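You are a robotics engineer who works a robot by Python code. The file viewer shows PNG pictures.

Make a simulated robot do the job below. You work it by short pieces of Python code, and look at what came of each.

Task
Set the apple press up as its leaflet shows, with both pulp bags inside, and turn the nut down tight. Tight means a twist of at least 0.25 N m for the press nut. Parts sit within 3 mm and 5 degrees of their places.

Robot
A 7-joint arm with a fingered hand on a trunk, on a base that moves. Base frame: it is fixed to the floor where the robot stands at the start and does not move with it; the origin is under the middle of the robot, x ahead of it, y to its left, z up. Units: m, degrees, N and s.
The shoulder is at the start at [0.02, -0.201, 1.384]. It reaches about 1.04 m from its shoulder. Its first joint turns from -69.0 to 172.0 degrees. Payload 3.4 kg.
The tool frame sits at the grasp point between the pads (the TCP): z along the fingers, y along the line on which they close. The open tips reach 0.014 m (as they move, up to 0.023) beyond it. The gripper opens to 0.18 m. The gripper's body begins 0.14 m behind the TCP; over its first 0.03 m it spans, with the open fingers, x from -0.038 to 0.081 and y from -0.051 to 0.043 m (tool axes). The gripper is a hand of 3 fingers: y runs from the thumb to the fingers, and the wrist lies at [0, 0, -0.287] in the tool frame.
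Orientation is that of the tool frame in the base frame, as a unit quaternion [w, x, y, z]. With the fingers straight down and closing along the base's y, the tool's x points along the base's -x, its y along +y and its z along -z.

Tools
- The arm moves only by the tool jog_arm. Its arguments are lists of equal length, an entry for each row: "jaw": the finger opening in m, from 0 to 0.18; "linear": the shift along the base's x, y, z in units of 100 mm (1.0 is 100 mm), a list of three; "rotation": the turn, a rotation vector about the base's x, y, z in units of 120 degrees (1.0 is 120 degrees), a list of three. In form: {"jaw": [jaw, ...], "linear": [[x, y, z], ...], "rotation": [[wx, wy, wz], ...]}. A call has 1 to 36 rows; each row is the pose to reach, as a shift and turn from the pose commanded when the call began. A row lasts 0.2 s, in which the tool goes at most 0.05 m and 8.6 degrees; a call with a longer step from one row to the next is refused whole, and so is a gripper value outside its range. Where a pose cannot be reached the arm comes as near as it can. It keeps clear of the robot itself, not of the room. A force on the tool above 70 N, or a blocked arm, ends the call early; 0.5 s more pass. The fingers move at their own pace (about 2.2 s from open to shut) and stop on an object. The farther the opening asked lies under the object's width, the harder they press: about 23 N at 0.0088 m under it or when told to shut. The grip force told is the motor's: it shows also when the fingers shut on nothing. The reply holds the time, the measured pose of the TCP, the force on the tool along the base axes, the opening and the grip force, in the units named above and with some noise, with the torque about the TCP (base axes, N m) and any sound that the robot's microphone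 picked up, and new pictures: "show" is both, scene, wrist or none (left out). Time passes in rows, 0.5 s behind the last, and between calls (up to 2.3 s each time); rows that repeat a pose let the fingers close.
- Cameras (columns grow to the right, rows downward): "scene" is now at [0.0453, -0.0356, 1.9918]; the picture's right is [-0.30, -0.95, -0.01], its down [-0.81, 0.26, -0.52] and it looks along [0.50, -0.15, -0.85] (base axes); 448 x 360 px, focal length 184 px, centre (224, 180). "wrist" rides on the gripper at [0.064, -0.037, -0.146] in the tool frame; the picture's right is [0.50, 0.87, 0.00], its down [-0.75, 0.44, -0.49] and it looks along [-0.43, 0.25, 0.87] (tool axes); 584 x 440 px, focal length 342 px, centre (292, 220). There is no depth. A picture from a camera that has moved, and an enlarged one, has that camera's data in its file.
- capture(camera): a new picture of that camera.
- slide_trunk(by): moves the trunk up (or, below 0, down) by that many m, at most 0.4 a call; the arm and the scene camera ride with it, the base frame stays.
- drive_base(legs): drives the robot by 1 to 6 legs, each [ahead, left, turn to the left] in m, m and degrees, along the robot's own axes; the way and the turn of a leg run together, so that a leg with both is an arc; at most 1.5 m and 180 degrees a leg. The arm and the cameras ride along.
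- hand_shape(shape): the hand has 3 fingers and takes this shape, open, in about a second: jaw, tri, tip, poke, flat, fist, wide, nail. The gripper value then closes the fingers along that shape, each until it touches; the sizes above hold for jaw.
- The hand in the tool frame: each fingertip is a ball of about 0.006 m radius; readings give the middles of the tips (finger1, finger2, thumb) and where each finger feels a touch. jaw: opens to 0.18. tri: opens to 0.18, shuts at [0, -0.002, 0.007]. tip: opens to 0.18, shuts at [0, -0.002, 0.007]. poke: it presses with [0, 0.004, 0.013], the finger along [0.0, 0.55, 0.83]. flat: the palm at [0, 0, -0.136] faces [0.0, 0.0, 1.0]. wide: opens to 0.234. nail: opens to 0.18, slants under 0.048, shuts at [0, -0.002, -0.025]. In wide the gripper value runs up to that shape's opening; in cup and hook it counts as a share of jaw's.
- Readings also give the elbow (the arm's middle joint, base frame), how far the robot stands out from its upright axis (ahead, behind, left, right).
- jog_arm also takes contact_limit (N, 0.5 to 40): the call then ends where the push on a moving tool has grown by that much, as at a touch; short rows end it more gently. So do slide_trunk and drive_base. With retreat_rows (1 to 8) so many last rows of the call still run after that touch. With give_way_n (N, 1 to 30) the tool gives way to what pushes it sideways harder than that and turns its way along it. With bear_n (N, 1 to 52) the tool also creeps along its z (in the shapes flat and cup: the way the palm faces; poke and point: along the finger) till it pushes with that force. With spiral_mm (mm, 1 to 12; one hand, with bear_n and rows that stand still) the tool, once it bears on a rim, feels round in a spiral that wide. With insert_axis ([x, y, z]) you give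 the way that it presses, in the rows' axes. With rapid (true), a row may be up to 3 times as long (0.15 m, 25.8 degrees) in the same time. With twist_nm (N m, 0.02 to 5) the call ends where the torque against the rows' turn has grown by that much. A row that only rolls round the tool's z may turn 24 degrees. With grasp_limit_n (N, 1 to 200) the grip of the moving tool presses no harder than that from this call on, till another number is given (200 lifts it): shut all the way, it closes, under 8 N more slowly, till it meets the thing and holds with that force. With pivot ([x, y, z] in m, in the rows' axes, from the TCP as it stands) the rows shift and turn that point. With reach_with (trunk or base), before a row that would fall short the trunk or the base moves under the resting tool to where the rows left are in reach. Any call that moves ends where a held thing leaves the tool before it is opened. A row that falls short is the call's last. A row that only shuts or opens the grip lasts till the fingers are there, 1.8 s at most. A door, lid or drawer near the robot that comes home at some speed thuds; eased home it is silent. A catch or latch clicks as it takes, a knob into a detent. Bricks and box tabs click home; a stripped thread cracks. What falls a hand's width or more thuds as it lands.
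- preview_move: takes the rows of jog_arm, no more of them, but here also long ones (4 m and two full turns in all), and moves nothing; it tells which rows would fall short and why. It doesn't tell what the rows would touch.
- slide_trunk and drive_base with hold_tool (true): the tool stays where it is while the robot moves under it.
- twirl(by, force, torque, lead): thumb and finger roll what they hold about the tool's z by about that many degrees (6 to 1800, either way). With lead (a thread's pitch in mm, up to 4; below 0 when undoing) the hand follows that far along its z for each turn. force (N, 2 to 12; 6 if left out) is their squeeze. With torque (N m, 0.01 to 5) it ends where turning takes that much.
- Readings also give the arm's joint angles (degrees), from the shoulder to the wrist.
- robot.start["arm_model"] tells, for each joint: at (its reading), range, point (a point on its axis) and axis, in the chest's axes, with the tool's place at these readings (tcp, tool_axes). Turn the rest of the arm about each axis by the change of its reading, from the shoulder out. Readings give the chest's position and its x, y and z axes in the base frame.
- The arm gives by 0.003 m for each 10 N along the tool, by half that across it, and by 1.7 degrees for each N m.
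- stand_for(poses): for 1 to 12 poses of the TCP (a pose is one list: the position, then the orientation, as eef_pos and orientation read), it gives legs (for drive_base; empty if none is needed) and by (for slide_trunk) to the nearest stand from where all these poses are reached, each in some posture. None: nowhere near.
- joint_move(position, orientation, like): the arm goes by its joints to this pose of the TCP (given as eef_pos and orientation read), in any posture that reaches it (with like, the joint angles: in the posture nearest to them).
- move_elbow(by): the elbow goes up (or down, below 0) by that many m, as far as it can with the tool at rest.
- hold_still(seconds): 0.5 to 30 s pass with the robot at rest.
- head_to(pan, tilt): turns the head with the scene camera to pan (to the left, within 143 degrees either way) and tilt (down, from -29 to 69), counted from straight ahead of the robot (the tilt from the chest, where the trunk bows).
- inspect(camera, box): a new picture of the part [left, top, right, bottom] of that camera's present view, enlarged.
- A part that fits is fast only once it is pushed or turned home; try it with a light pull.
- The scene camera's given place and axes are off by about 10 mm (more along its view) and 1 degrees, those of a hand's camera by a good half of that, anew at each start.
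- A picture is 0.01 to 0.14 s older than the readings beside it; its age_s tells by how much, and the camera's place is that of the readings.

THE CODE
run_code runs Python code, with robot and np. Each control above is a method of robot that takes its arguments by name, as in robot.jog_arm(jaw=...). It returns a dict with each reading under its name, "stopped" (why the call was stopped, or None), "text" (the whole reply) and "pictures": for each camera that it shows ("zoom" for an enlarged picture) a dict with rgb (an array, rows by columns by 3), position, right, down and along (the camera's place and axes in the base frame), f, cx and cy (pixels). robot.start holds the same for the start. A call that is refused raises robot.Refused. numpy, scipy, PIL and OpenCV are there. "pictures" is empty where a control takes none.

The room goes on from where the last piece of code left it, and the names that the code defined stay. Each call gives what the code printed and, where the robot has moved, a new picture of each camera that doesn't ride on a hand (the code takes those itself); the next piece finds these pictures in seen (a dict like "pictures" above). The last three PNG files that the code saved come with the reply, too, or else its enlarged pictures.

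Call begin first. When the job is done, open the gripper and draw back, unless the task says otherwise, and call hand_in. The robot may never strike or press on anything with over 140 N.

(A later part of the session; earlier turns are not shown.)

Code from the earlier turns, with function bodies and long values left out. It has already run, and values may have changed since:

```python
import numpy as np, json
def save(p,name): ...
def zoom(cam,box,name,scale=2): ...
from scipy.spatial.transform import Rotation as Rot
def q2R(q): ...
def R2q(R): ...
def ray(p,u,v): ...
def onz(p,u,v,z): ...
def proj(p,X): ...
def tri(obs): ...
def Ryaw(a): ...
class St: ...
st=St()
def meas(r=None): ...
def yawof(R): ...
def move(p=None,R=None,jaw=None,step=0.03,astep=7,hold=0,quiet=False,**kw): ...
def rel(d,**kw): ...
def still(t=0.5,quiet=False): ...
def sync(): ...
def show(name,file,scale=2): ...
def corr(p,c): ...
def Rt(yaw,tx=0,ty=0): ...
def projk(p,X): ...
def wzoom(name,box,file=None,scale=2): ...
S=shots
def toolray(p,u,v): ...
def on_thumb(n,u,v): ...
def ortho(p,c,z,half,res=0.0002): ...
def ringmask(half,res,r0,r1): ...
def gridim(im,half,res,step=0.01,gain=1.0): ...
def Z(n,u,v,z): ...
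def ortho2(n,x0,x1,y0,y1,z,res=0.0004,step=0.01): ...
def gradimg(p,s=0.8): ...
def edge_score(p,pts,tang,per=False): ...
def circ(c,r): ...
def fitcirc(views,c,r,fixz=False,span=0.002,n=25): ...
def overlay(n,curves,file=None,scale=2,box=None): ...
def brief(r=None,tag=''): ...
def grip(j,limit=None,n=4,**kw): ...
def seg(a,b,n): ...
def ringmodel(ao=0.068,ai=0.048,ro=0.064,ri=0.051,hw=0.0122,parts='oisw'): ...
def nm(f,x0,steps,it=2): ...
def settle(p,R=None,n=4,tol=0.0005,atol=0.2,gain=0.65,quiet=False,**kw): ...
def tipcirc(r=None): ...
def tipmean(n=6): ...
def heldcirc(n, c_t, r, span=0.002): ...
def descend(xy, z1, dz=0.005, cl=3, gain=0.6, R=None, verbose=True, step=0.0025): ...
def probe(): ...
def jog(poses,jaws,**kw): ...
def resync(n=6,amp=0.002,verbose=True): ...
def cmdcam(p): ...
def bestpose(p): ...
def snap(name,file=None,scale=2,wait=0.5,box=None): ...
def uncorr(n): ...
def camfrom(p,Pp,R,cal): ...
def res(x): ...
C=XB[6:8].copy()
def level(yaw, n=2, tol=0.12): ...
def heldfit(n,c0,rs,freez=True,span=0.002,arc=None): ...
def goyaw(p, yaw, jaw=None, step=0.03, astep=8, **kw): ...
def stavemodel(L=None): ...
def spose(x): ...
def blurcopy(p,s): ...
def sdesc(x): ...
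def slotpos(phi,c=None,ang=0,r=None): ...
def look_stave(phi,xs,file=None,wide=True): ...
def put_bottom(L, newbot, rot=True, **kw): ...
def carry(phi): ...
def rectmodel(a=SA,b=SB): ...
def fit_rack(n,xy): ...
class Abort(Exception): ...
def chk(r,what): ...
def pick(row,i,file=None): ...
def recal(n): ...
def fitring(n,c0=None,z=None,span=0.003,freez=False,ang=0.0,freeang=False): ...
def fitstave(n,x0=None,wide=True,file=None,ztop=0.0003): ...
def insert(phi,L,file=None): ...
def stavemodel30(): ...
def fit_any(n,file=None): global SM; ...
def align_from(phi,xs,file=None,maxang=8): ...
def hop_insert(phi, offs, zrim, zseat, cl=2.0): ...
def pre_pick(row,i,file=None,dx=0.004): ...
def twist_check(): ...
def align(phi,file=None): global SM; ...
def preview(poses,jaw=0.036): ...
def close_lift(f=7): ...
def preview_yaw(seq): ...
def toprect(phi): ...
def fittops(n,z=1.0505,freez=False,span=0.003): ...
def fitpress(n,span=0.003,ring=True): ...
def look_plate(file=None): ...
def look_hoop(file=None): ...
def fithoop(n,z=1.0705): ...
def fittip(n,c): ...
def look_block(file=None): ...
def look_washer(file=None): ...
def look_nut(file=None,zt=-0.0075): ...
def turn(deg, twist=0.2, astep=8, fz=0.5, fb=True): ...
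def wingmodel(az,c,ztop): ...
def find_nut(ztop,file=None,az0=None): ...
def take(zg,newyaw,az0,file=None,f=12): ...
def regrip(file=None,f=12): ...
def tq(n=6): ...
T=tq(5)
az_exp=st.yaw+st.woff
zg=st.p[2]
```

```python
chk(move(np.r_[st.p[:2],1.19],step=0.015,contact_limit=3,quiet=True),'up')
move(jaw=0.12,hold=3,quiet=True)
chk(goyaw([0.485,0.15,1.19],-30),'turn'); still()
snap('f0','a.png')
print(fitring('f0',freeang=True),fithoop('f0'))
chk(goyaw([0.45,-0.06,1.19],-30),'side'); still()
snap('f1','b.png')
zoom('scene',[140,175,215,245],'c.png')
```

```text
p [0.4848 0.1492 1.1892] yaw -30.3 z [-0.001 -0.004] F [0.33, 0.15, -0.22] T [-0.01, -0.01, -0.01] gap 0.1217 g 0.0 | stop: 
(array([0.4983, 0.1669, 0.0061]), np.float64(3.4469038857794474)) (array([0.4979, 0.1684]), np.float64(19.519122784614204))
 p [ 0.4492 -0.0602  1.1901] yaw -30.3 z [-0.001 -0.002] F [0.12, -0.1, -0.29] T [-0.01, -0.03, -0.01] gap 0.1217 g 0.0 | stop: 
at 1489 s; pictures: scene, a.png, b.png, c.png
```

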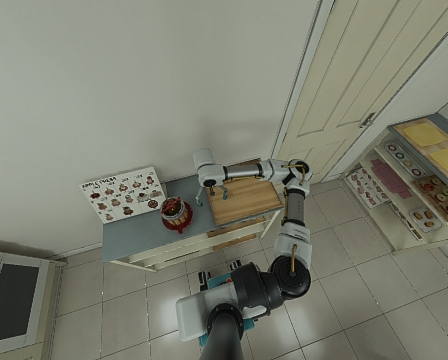

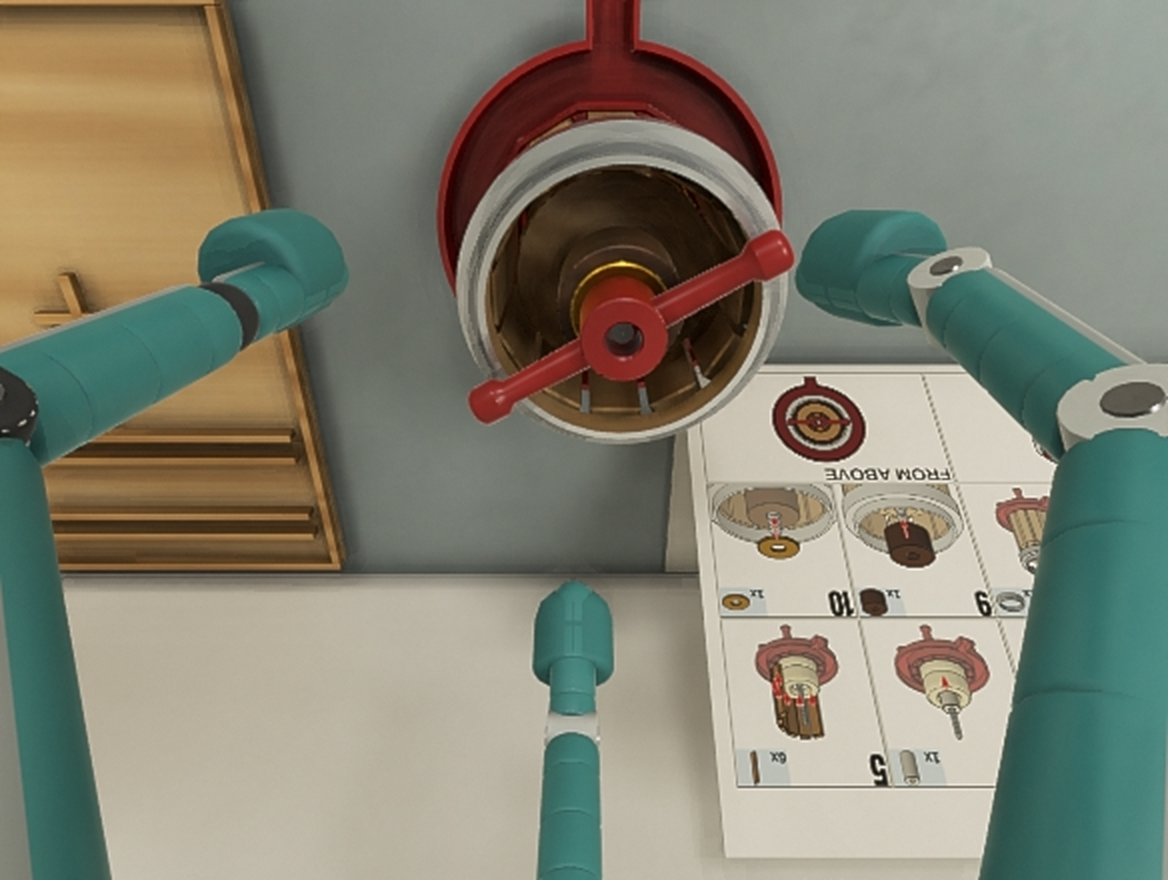

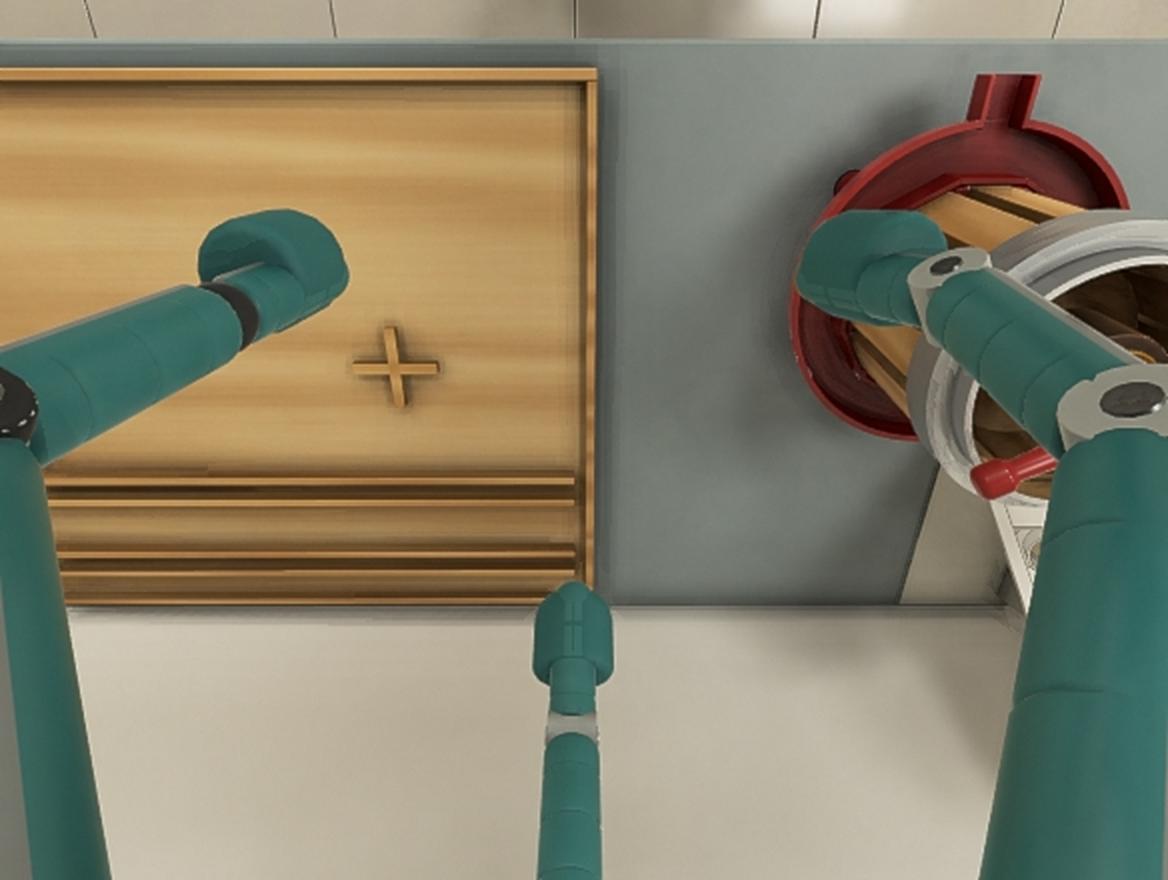

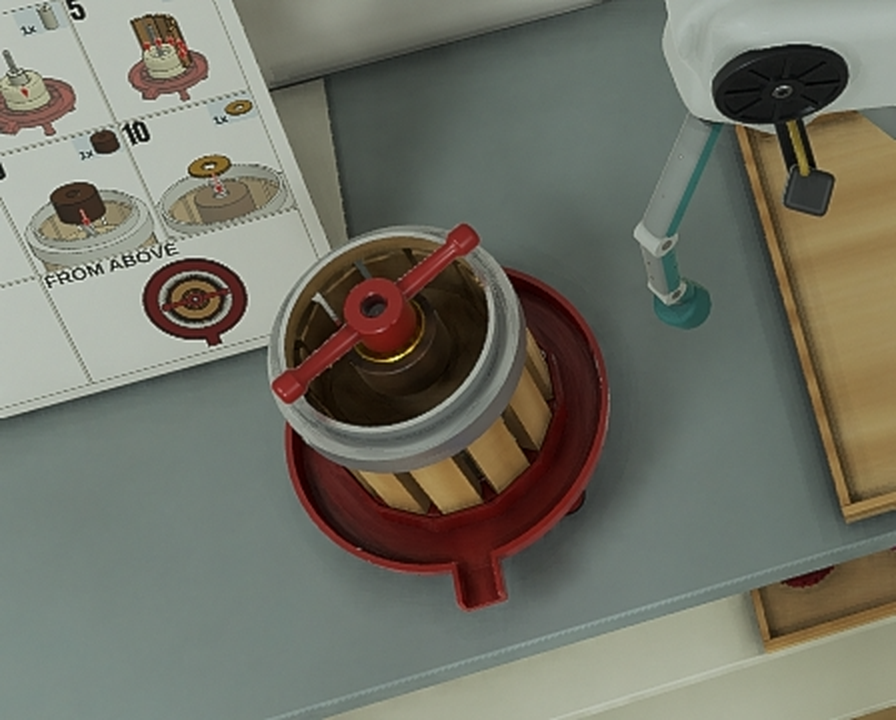

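```python
chk(goyaw([0.49,-0.04,1.19],60),'turn')
Rt=Rot.from_euler('x',30,degrees=True)*Ryaw(60)
print(Rt.apply([0,0,1]))
r=move([0.495,-0.02,1.10],Rt,step=0.015,astep=5,contact_limit=4)
snap('f2','a.png')
q=S['f2']; d=np.array([C[0],C[1],1.07])-q['position']; u=q['cx']+q['f']*(d@q['right'])/(d@q['along']); v=q['cy']+q['f']*(d@q['down'])/(d@q['along']); print(u,v)
u=int(u);v=int(v)
snap('f3','b.png',box=[u-90,v-70,u+90,v+66])
```

```text
[-0.     0.5   -0.866]
 p [ 0.4961 -0.0205  1.102 ] yaw 56.2 z [-0.002  0.499] F [0.3, -0.9, 0.1] T [0.02, 0.02, 0.02] gap 0.1211 g 0.0 | stop: 
285.7668186336505 284.27961783286355
at 1498 s; pictures: scene, a.png, b.png
```

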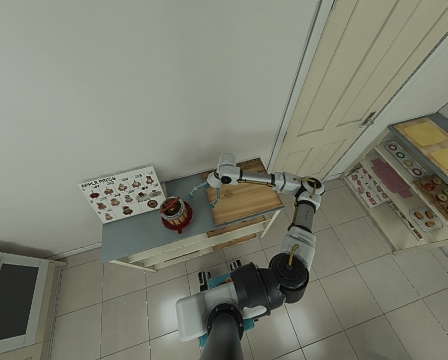

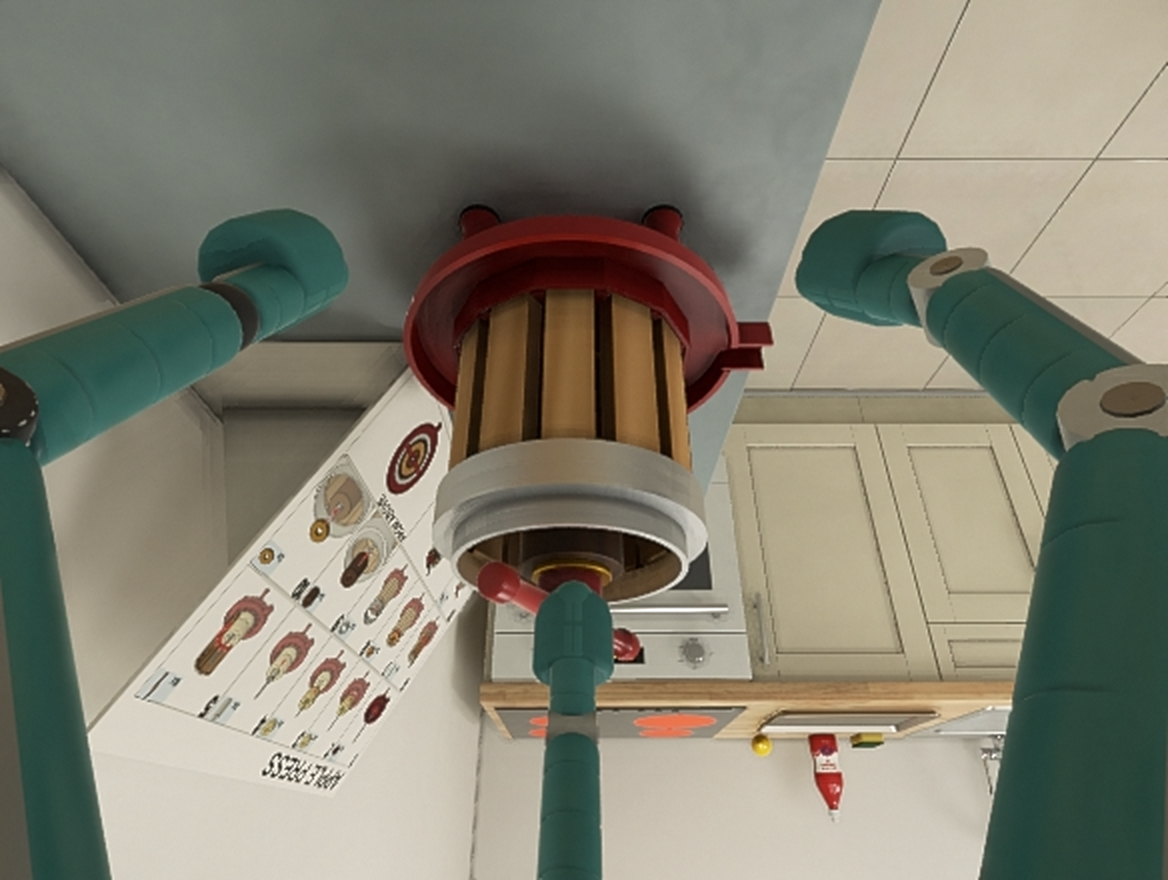

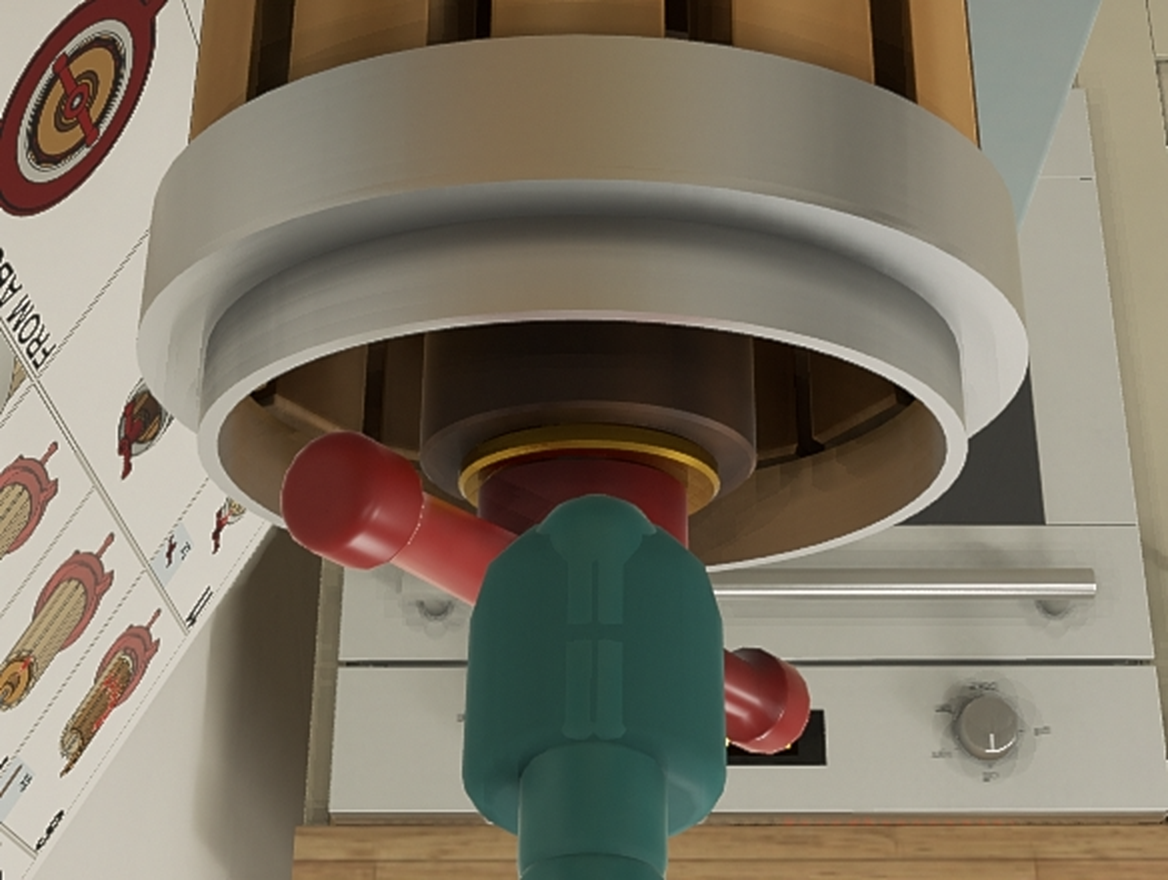

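```python
chk(move([0.47,-0.08,1.20],Ryaw(60),step=0.02,astep=6),'back'); st.yaw=60
chk(goyaw([0.42,-0.16,1.22],20,jaw=0.16),'away')
move(jaw=0.18,hold=3,quiet=True)
still(3)
zoom('scene',[70,150,290,275],'a.png')
zoom('scene',[140,175,215,245],'c.png')
```

```text
p [ 0.4692 -0.0805  1.2   ] yaw 59.8 z [0.002 0.001] F [0.2, 1.3, 0.0] T [0.03, -0.01, 0.02] gap 0.1211 g 0.0 | stop: 
 p [ 0.4197 -0.1604  1.2204] yaw 19.9 z [-0.003  0.004] F [0.02, -0.01, -0.07] T [0.02, -0.02, -0.02] gap 0.1804 g 0.0 | stop:
at 1505 s; pictures: scene, a.png, c.png
```

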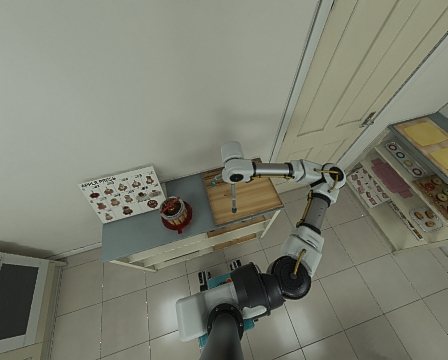

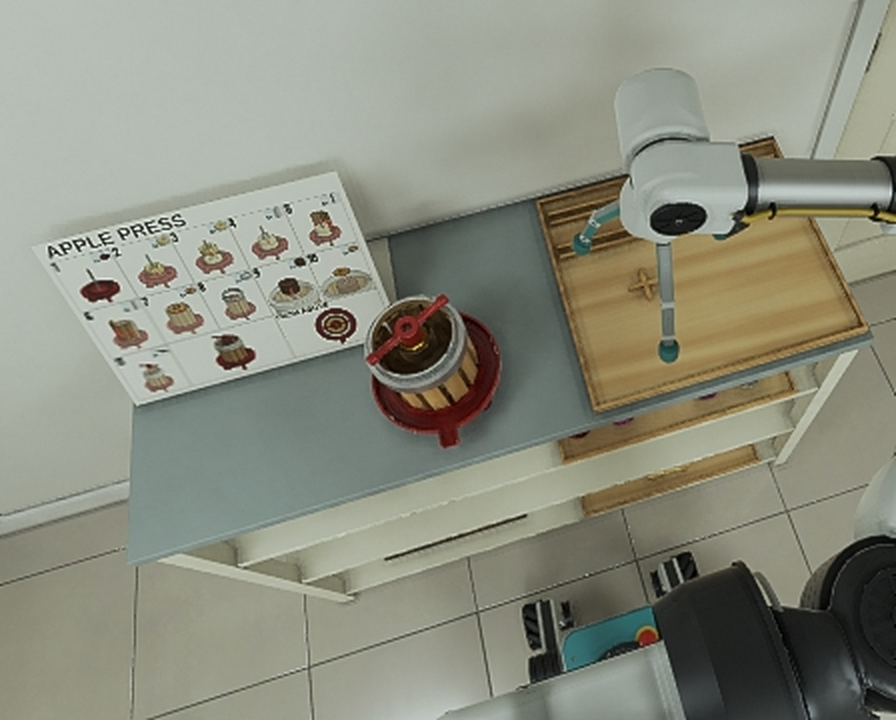

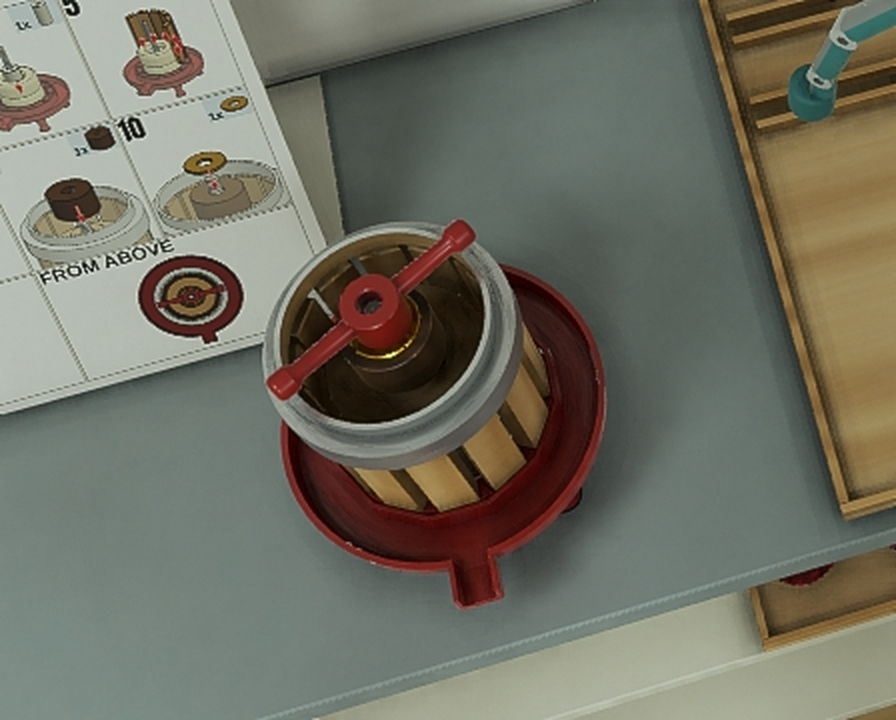

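Request:
hand_in()

```text
Handed in.
```

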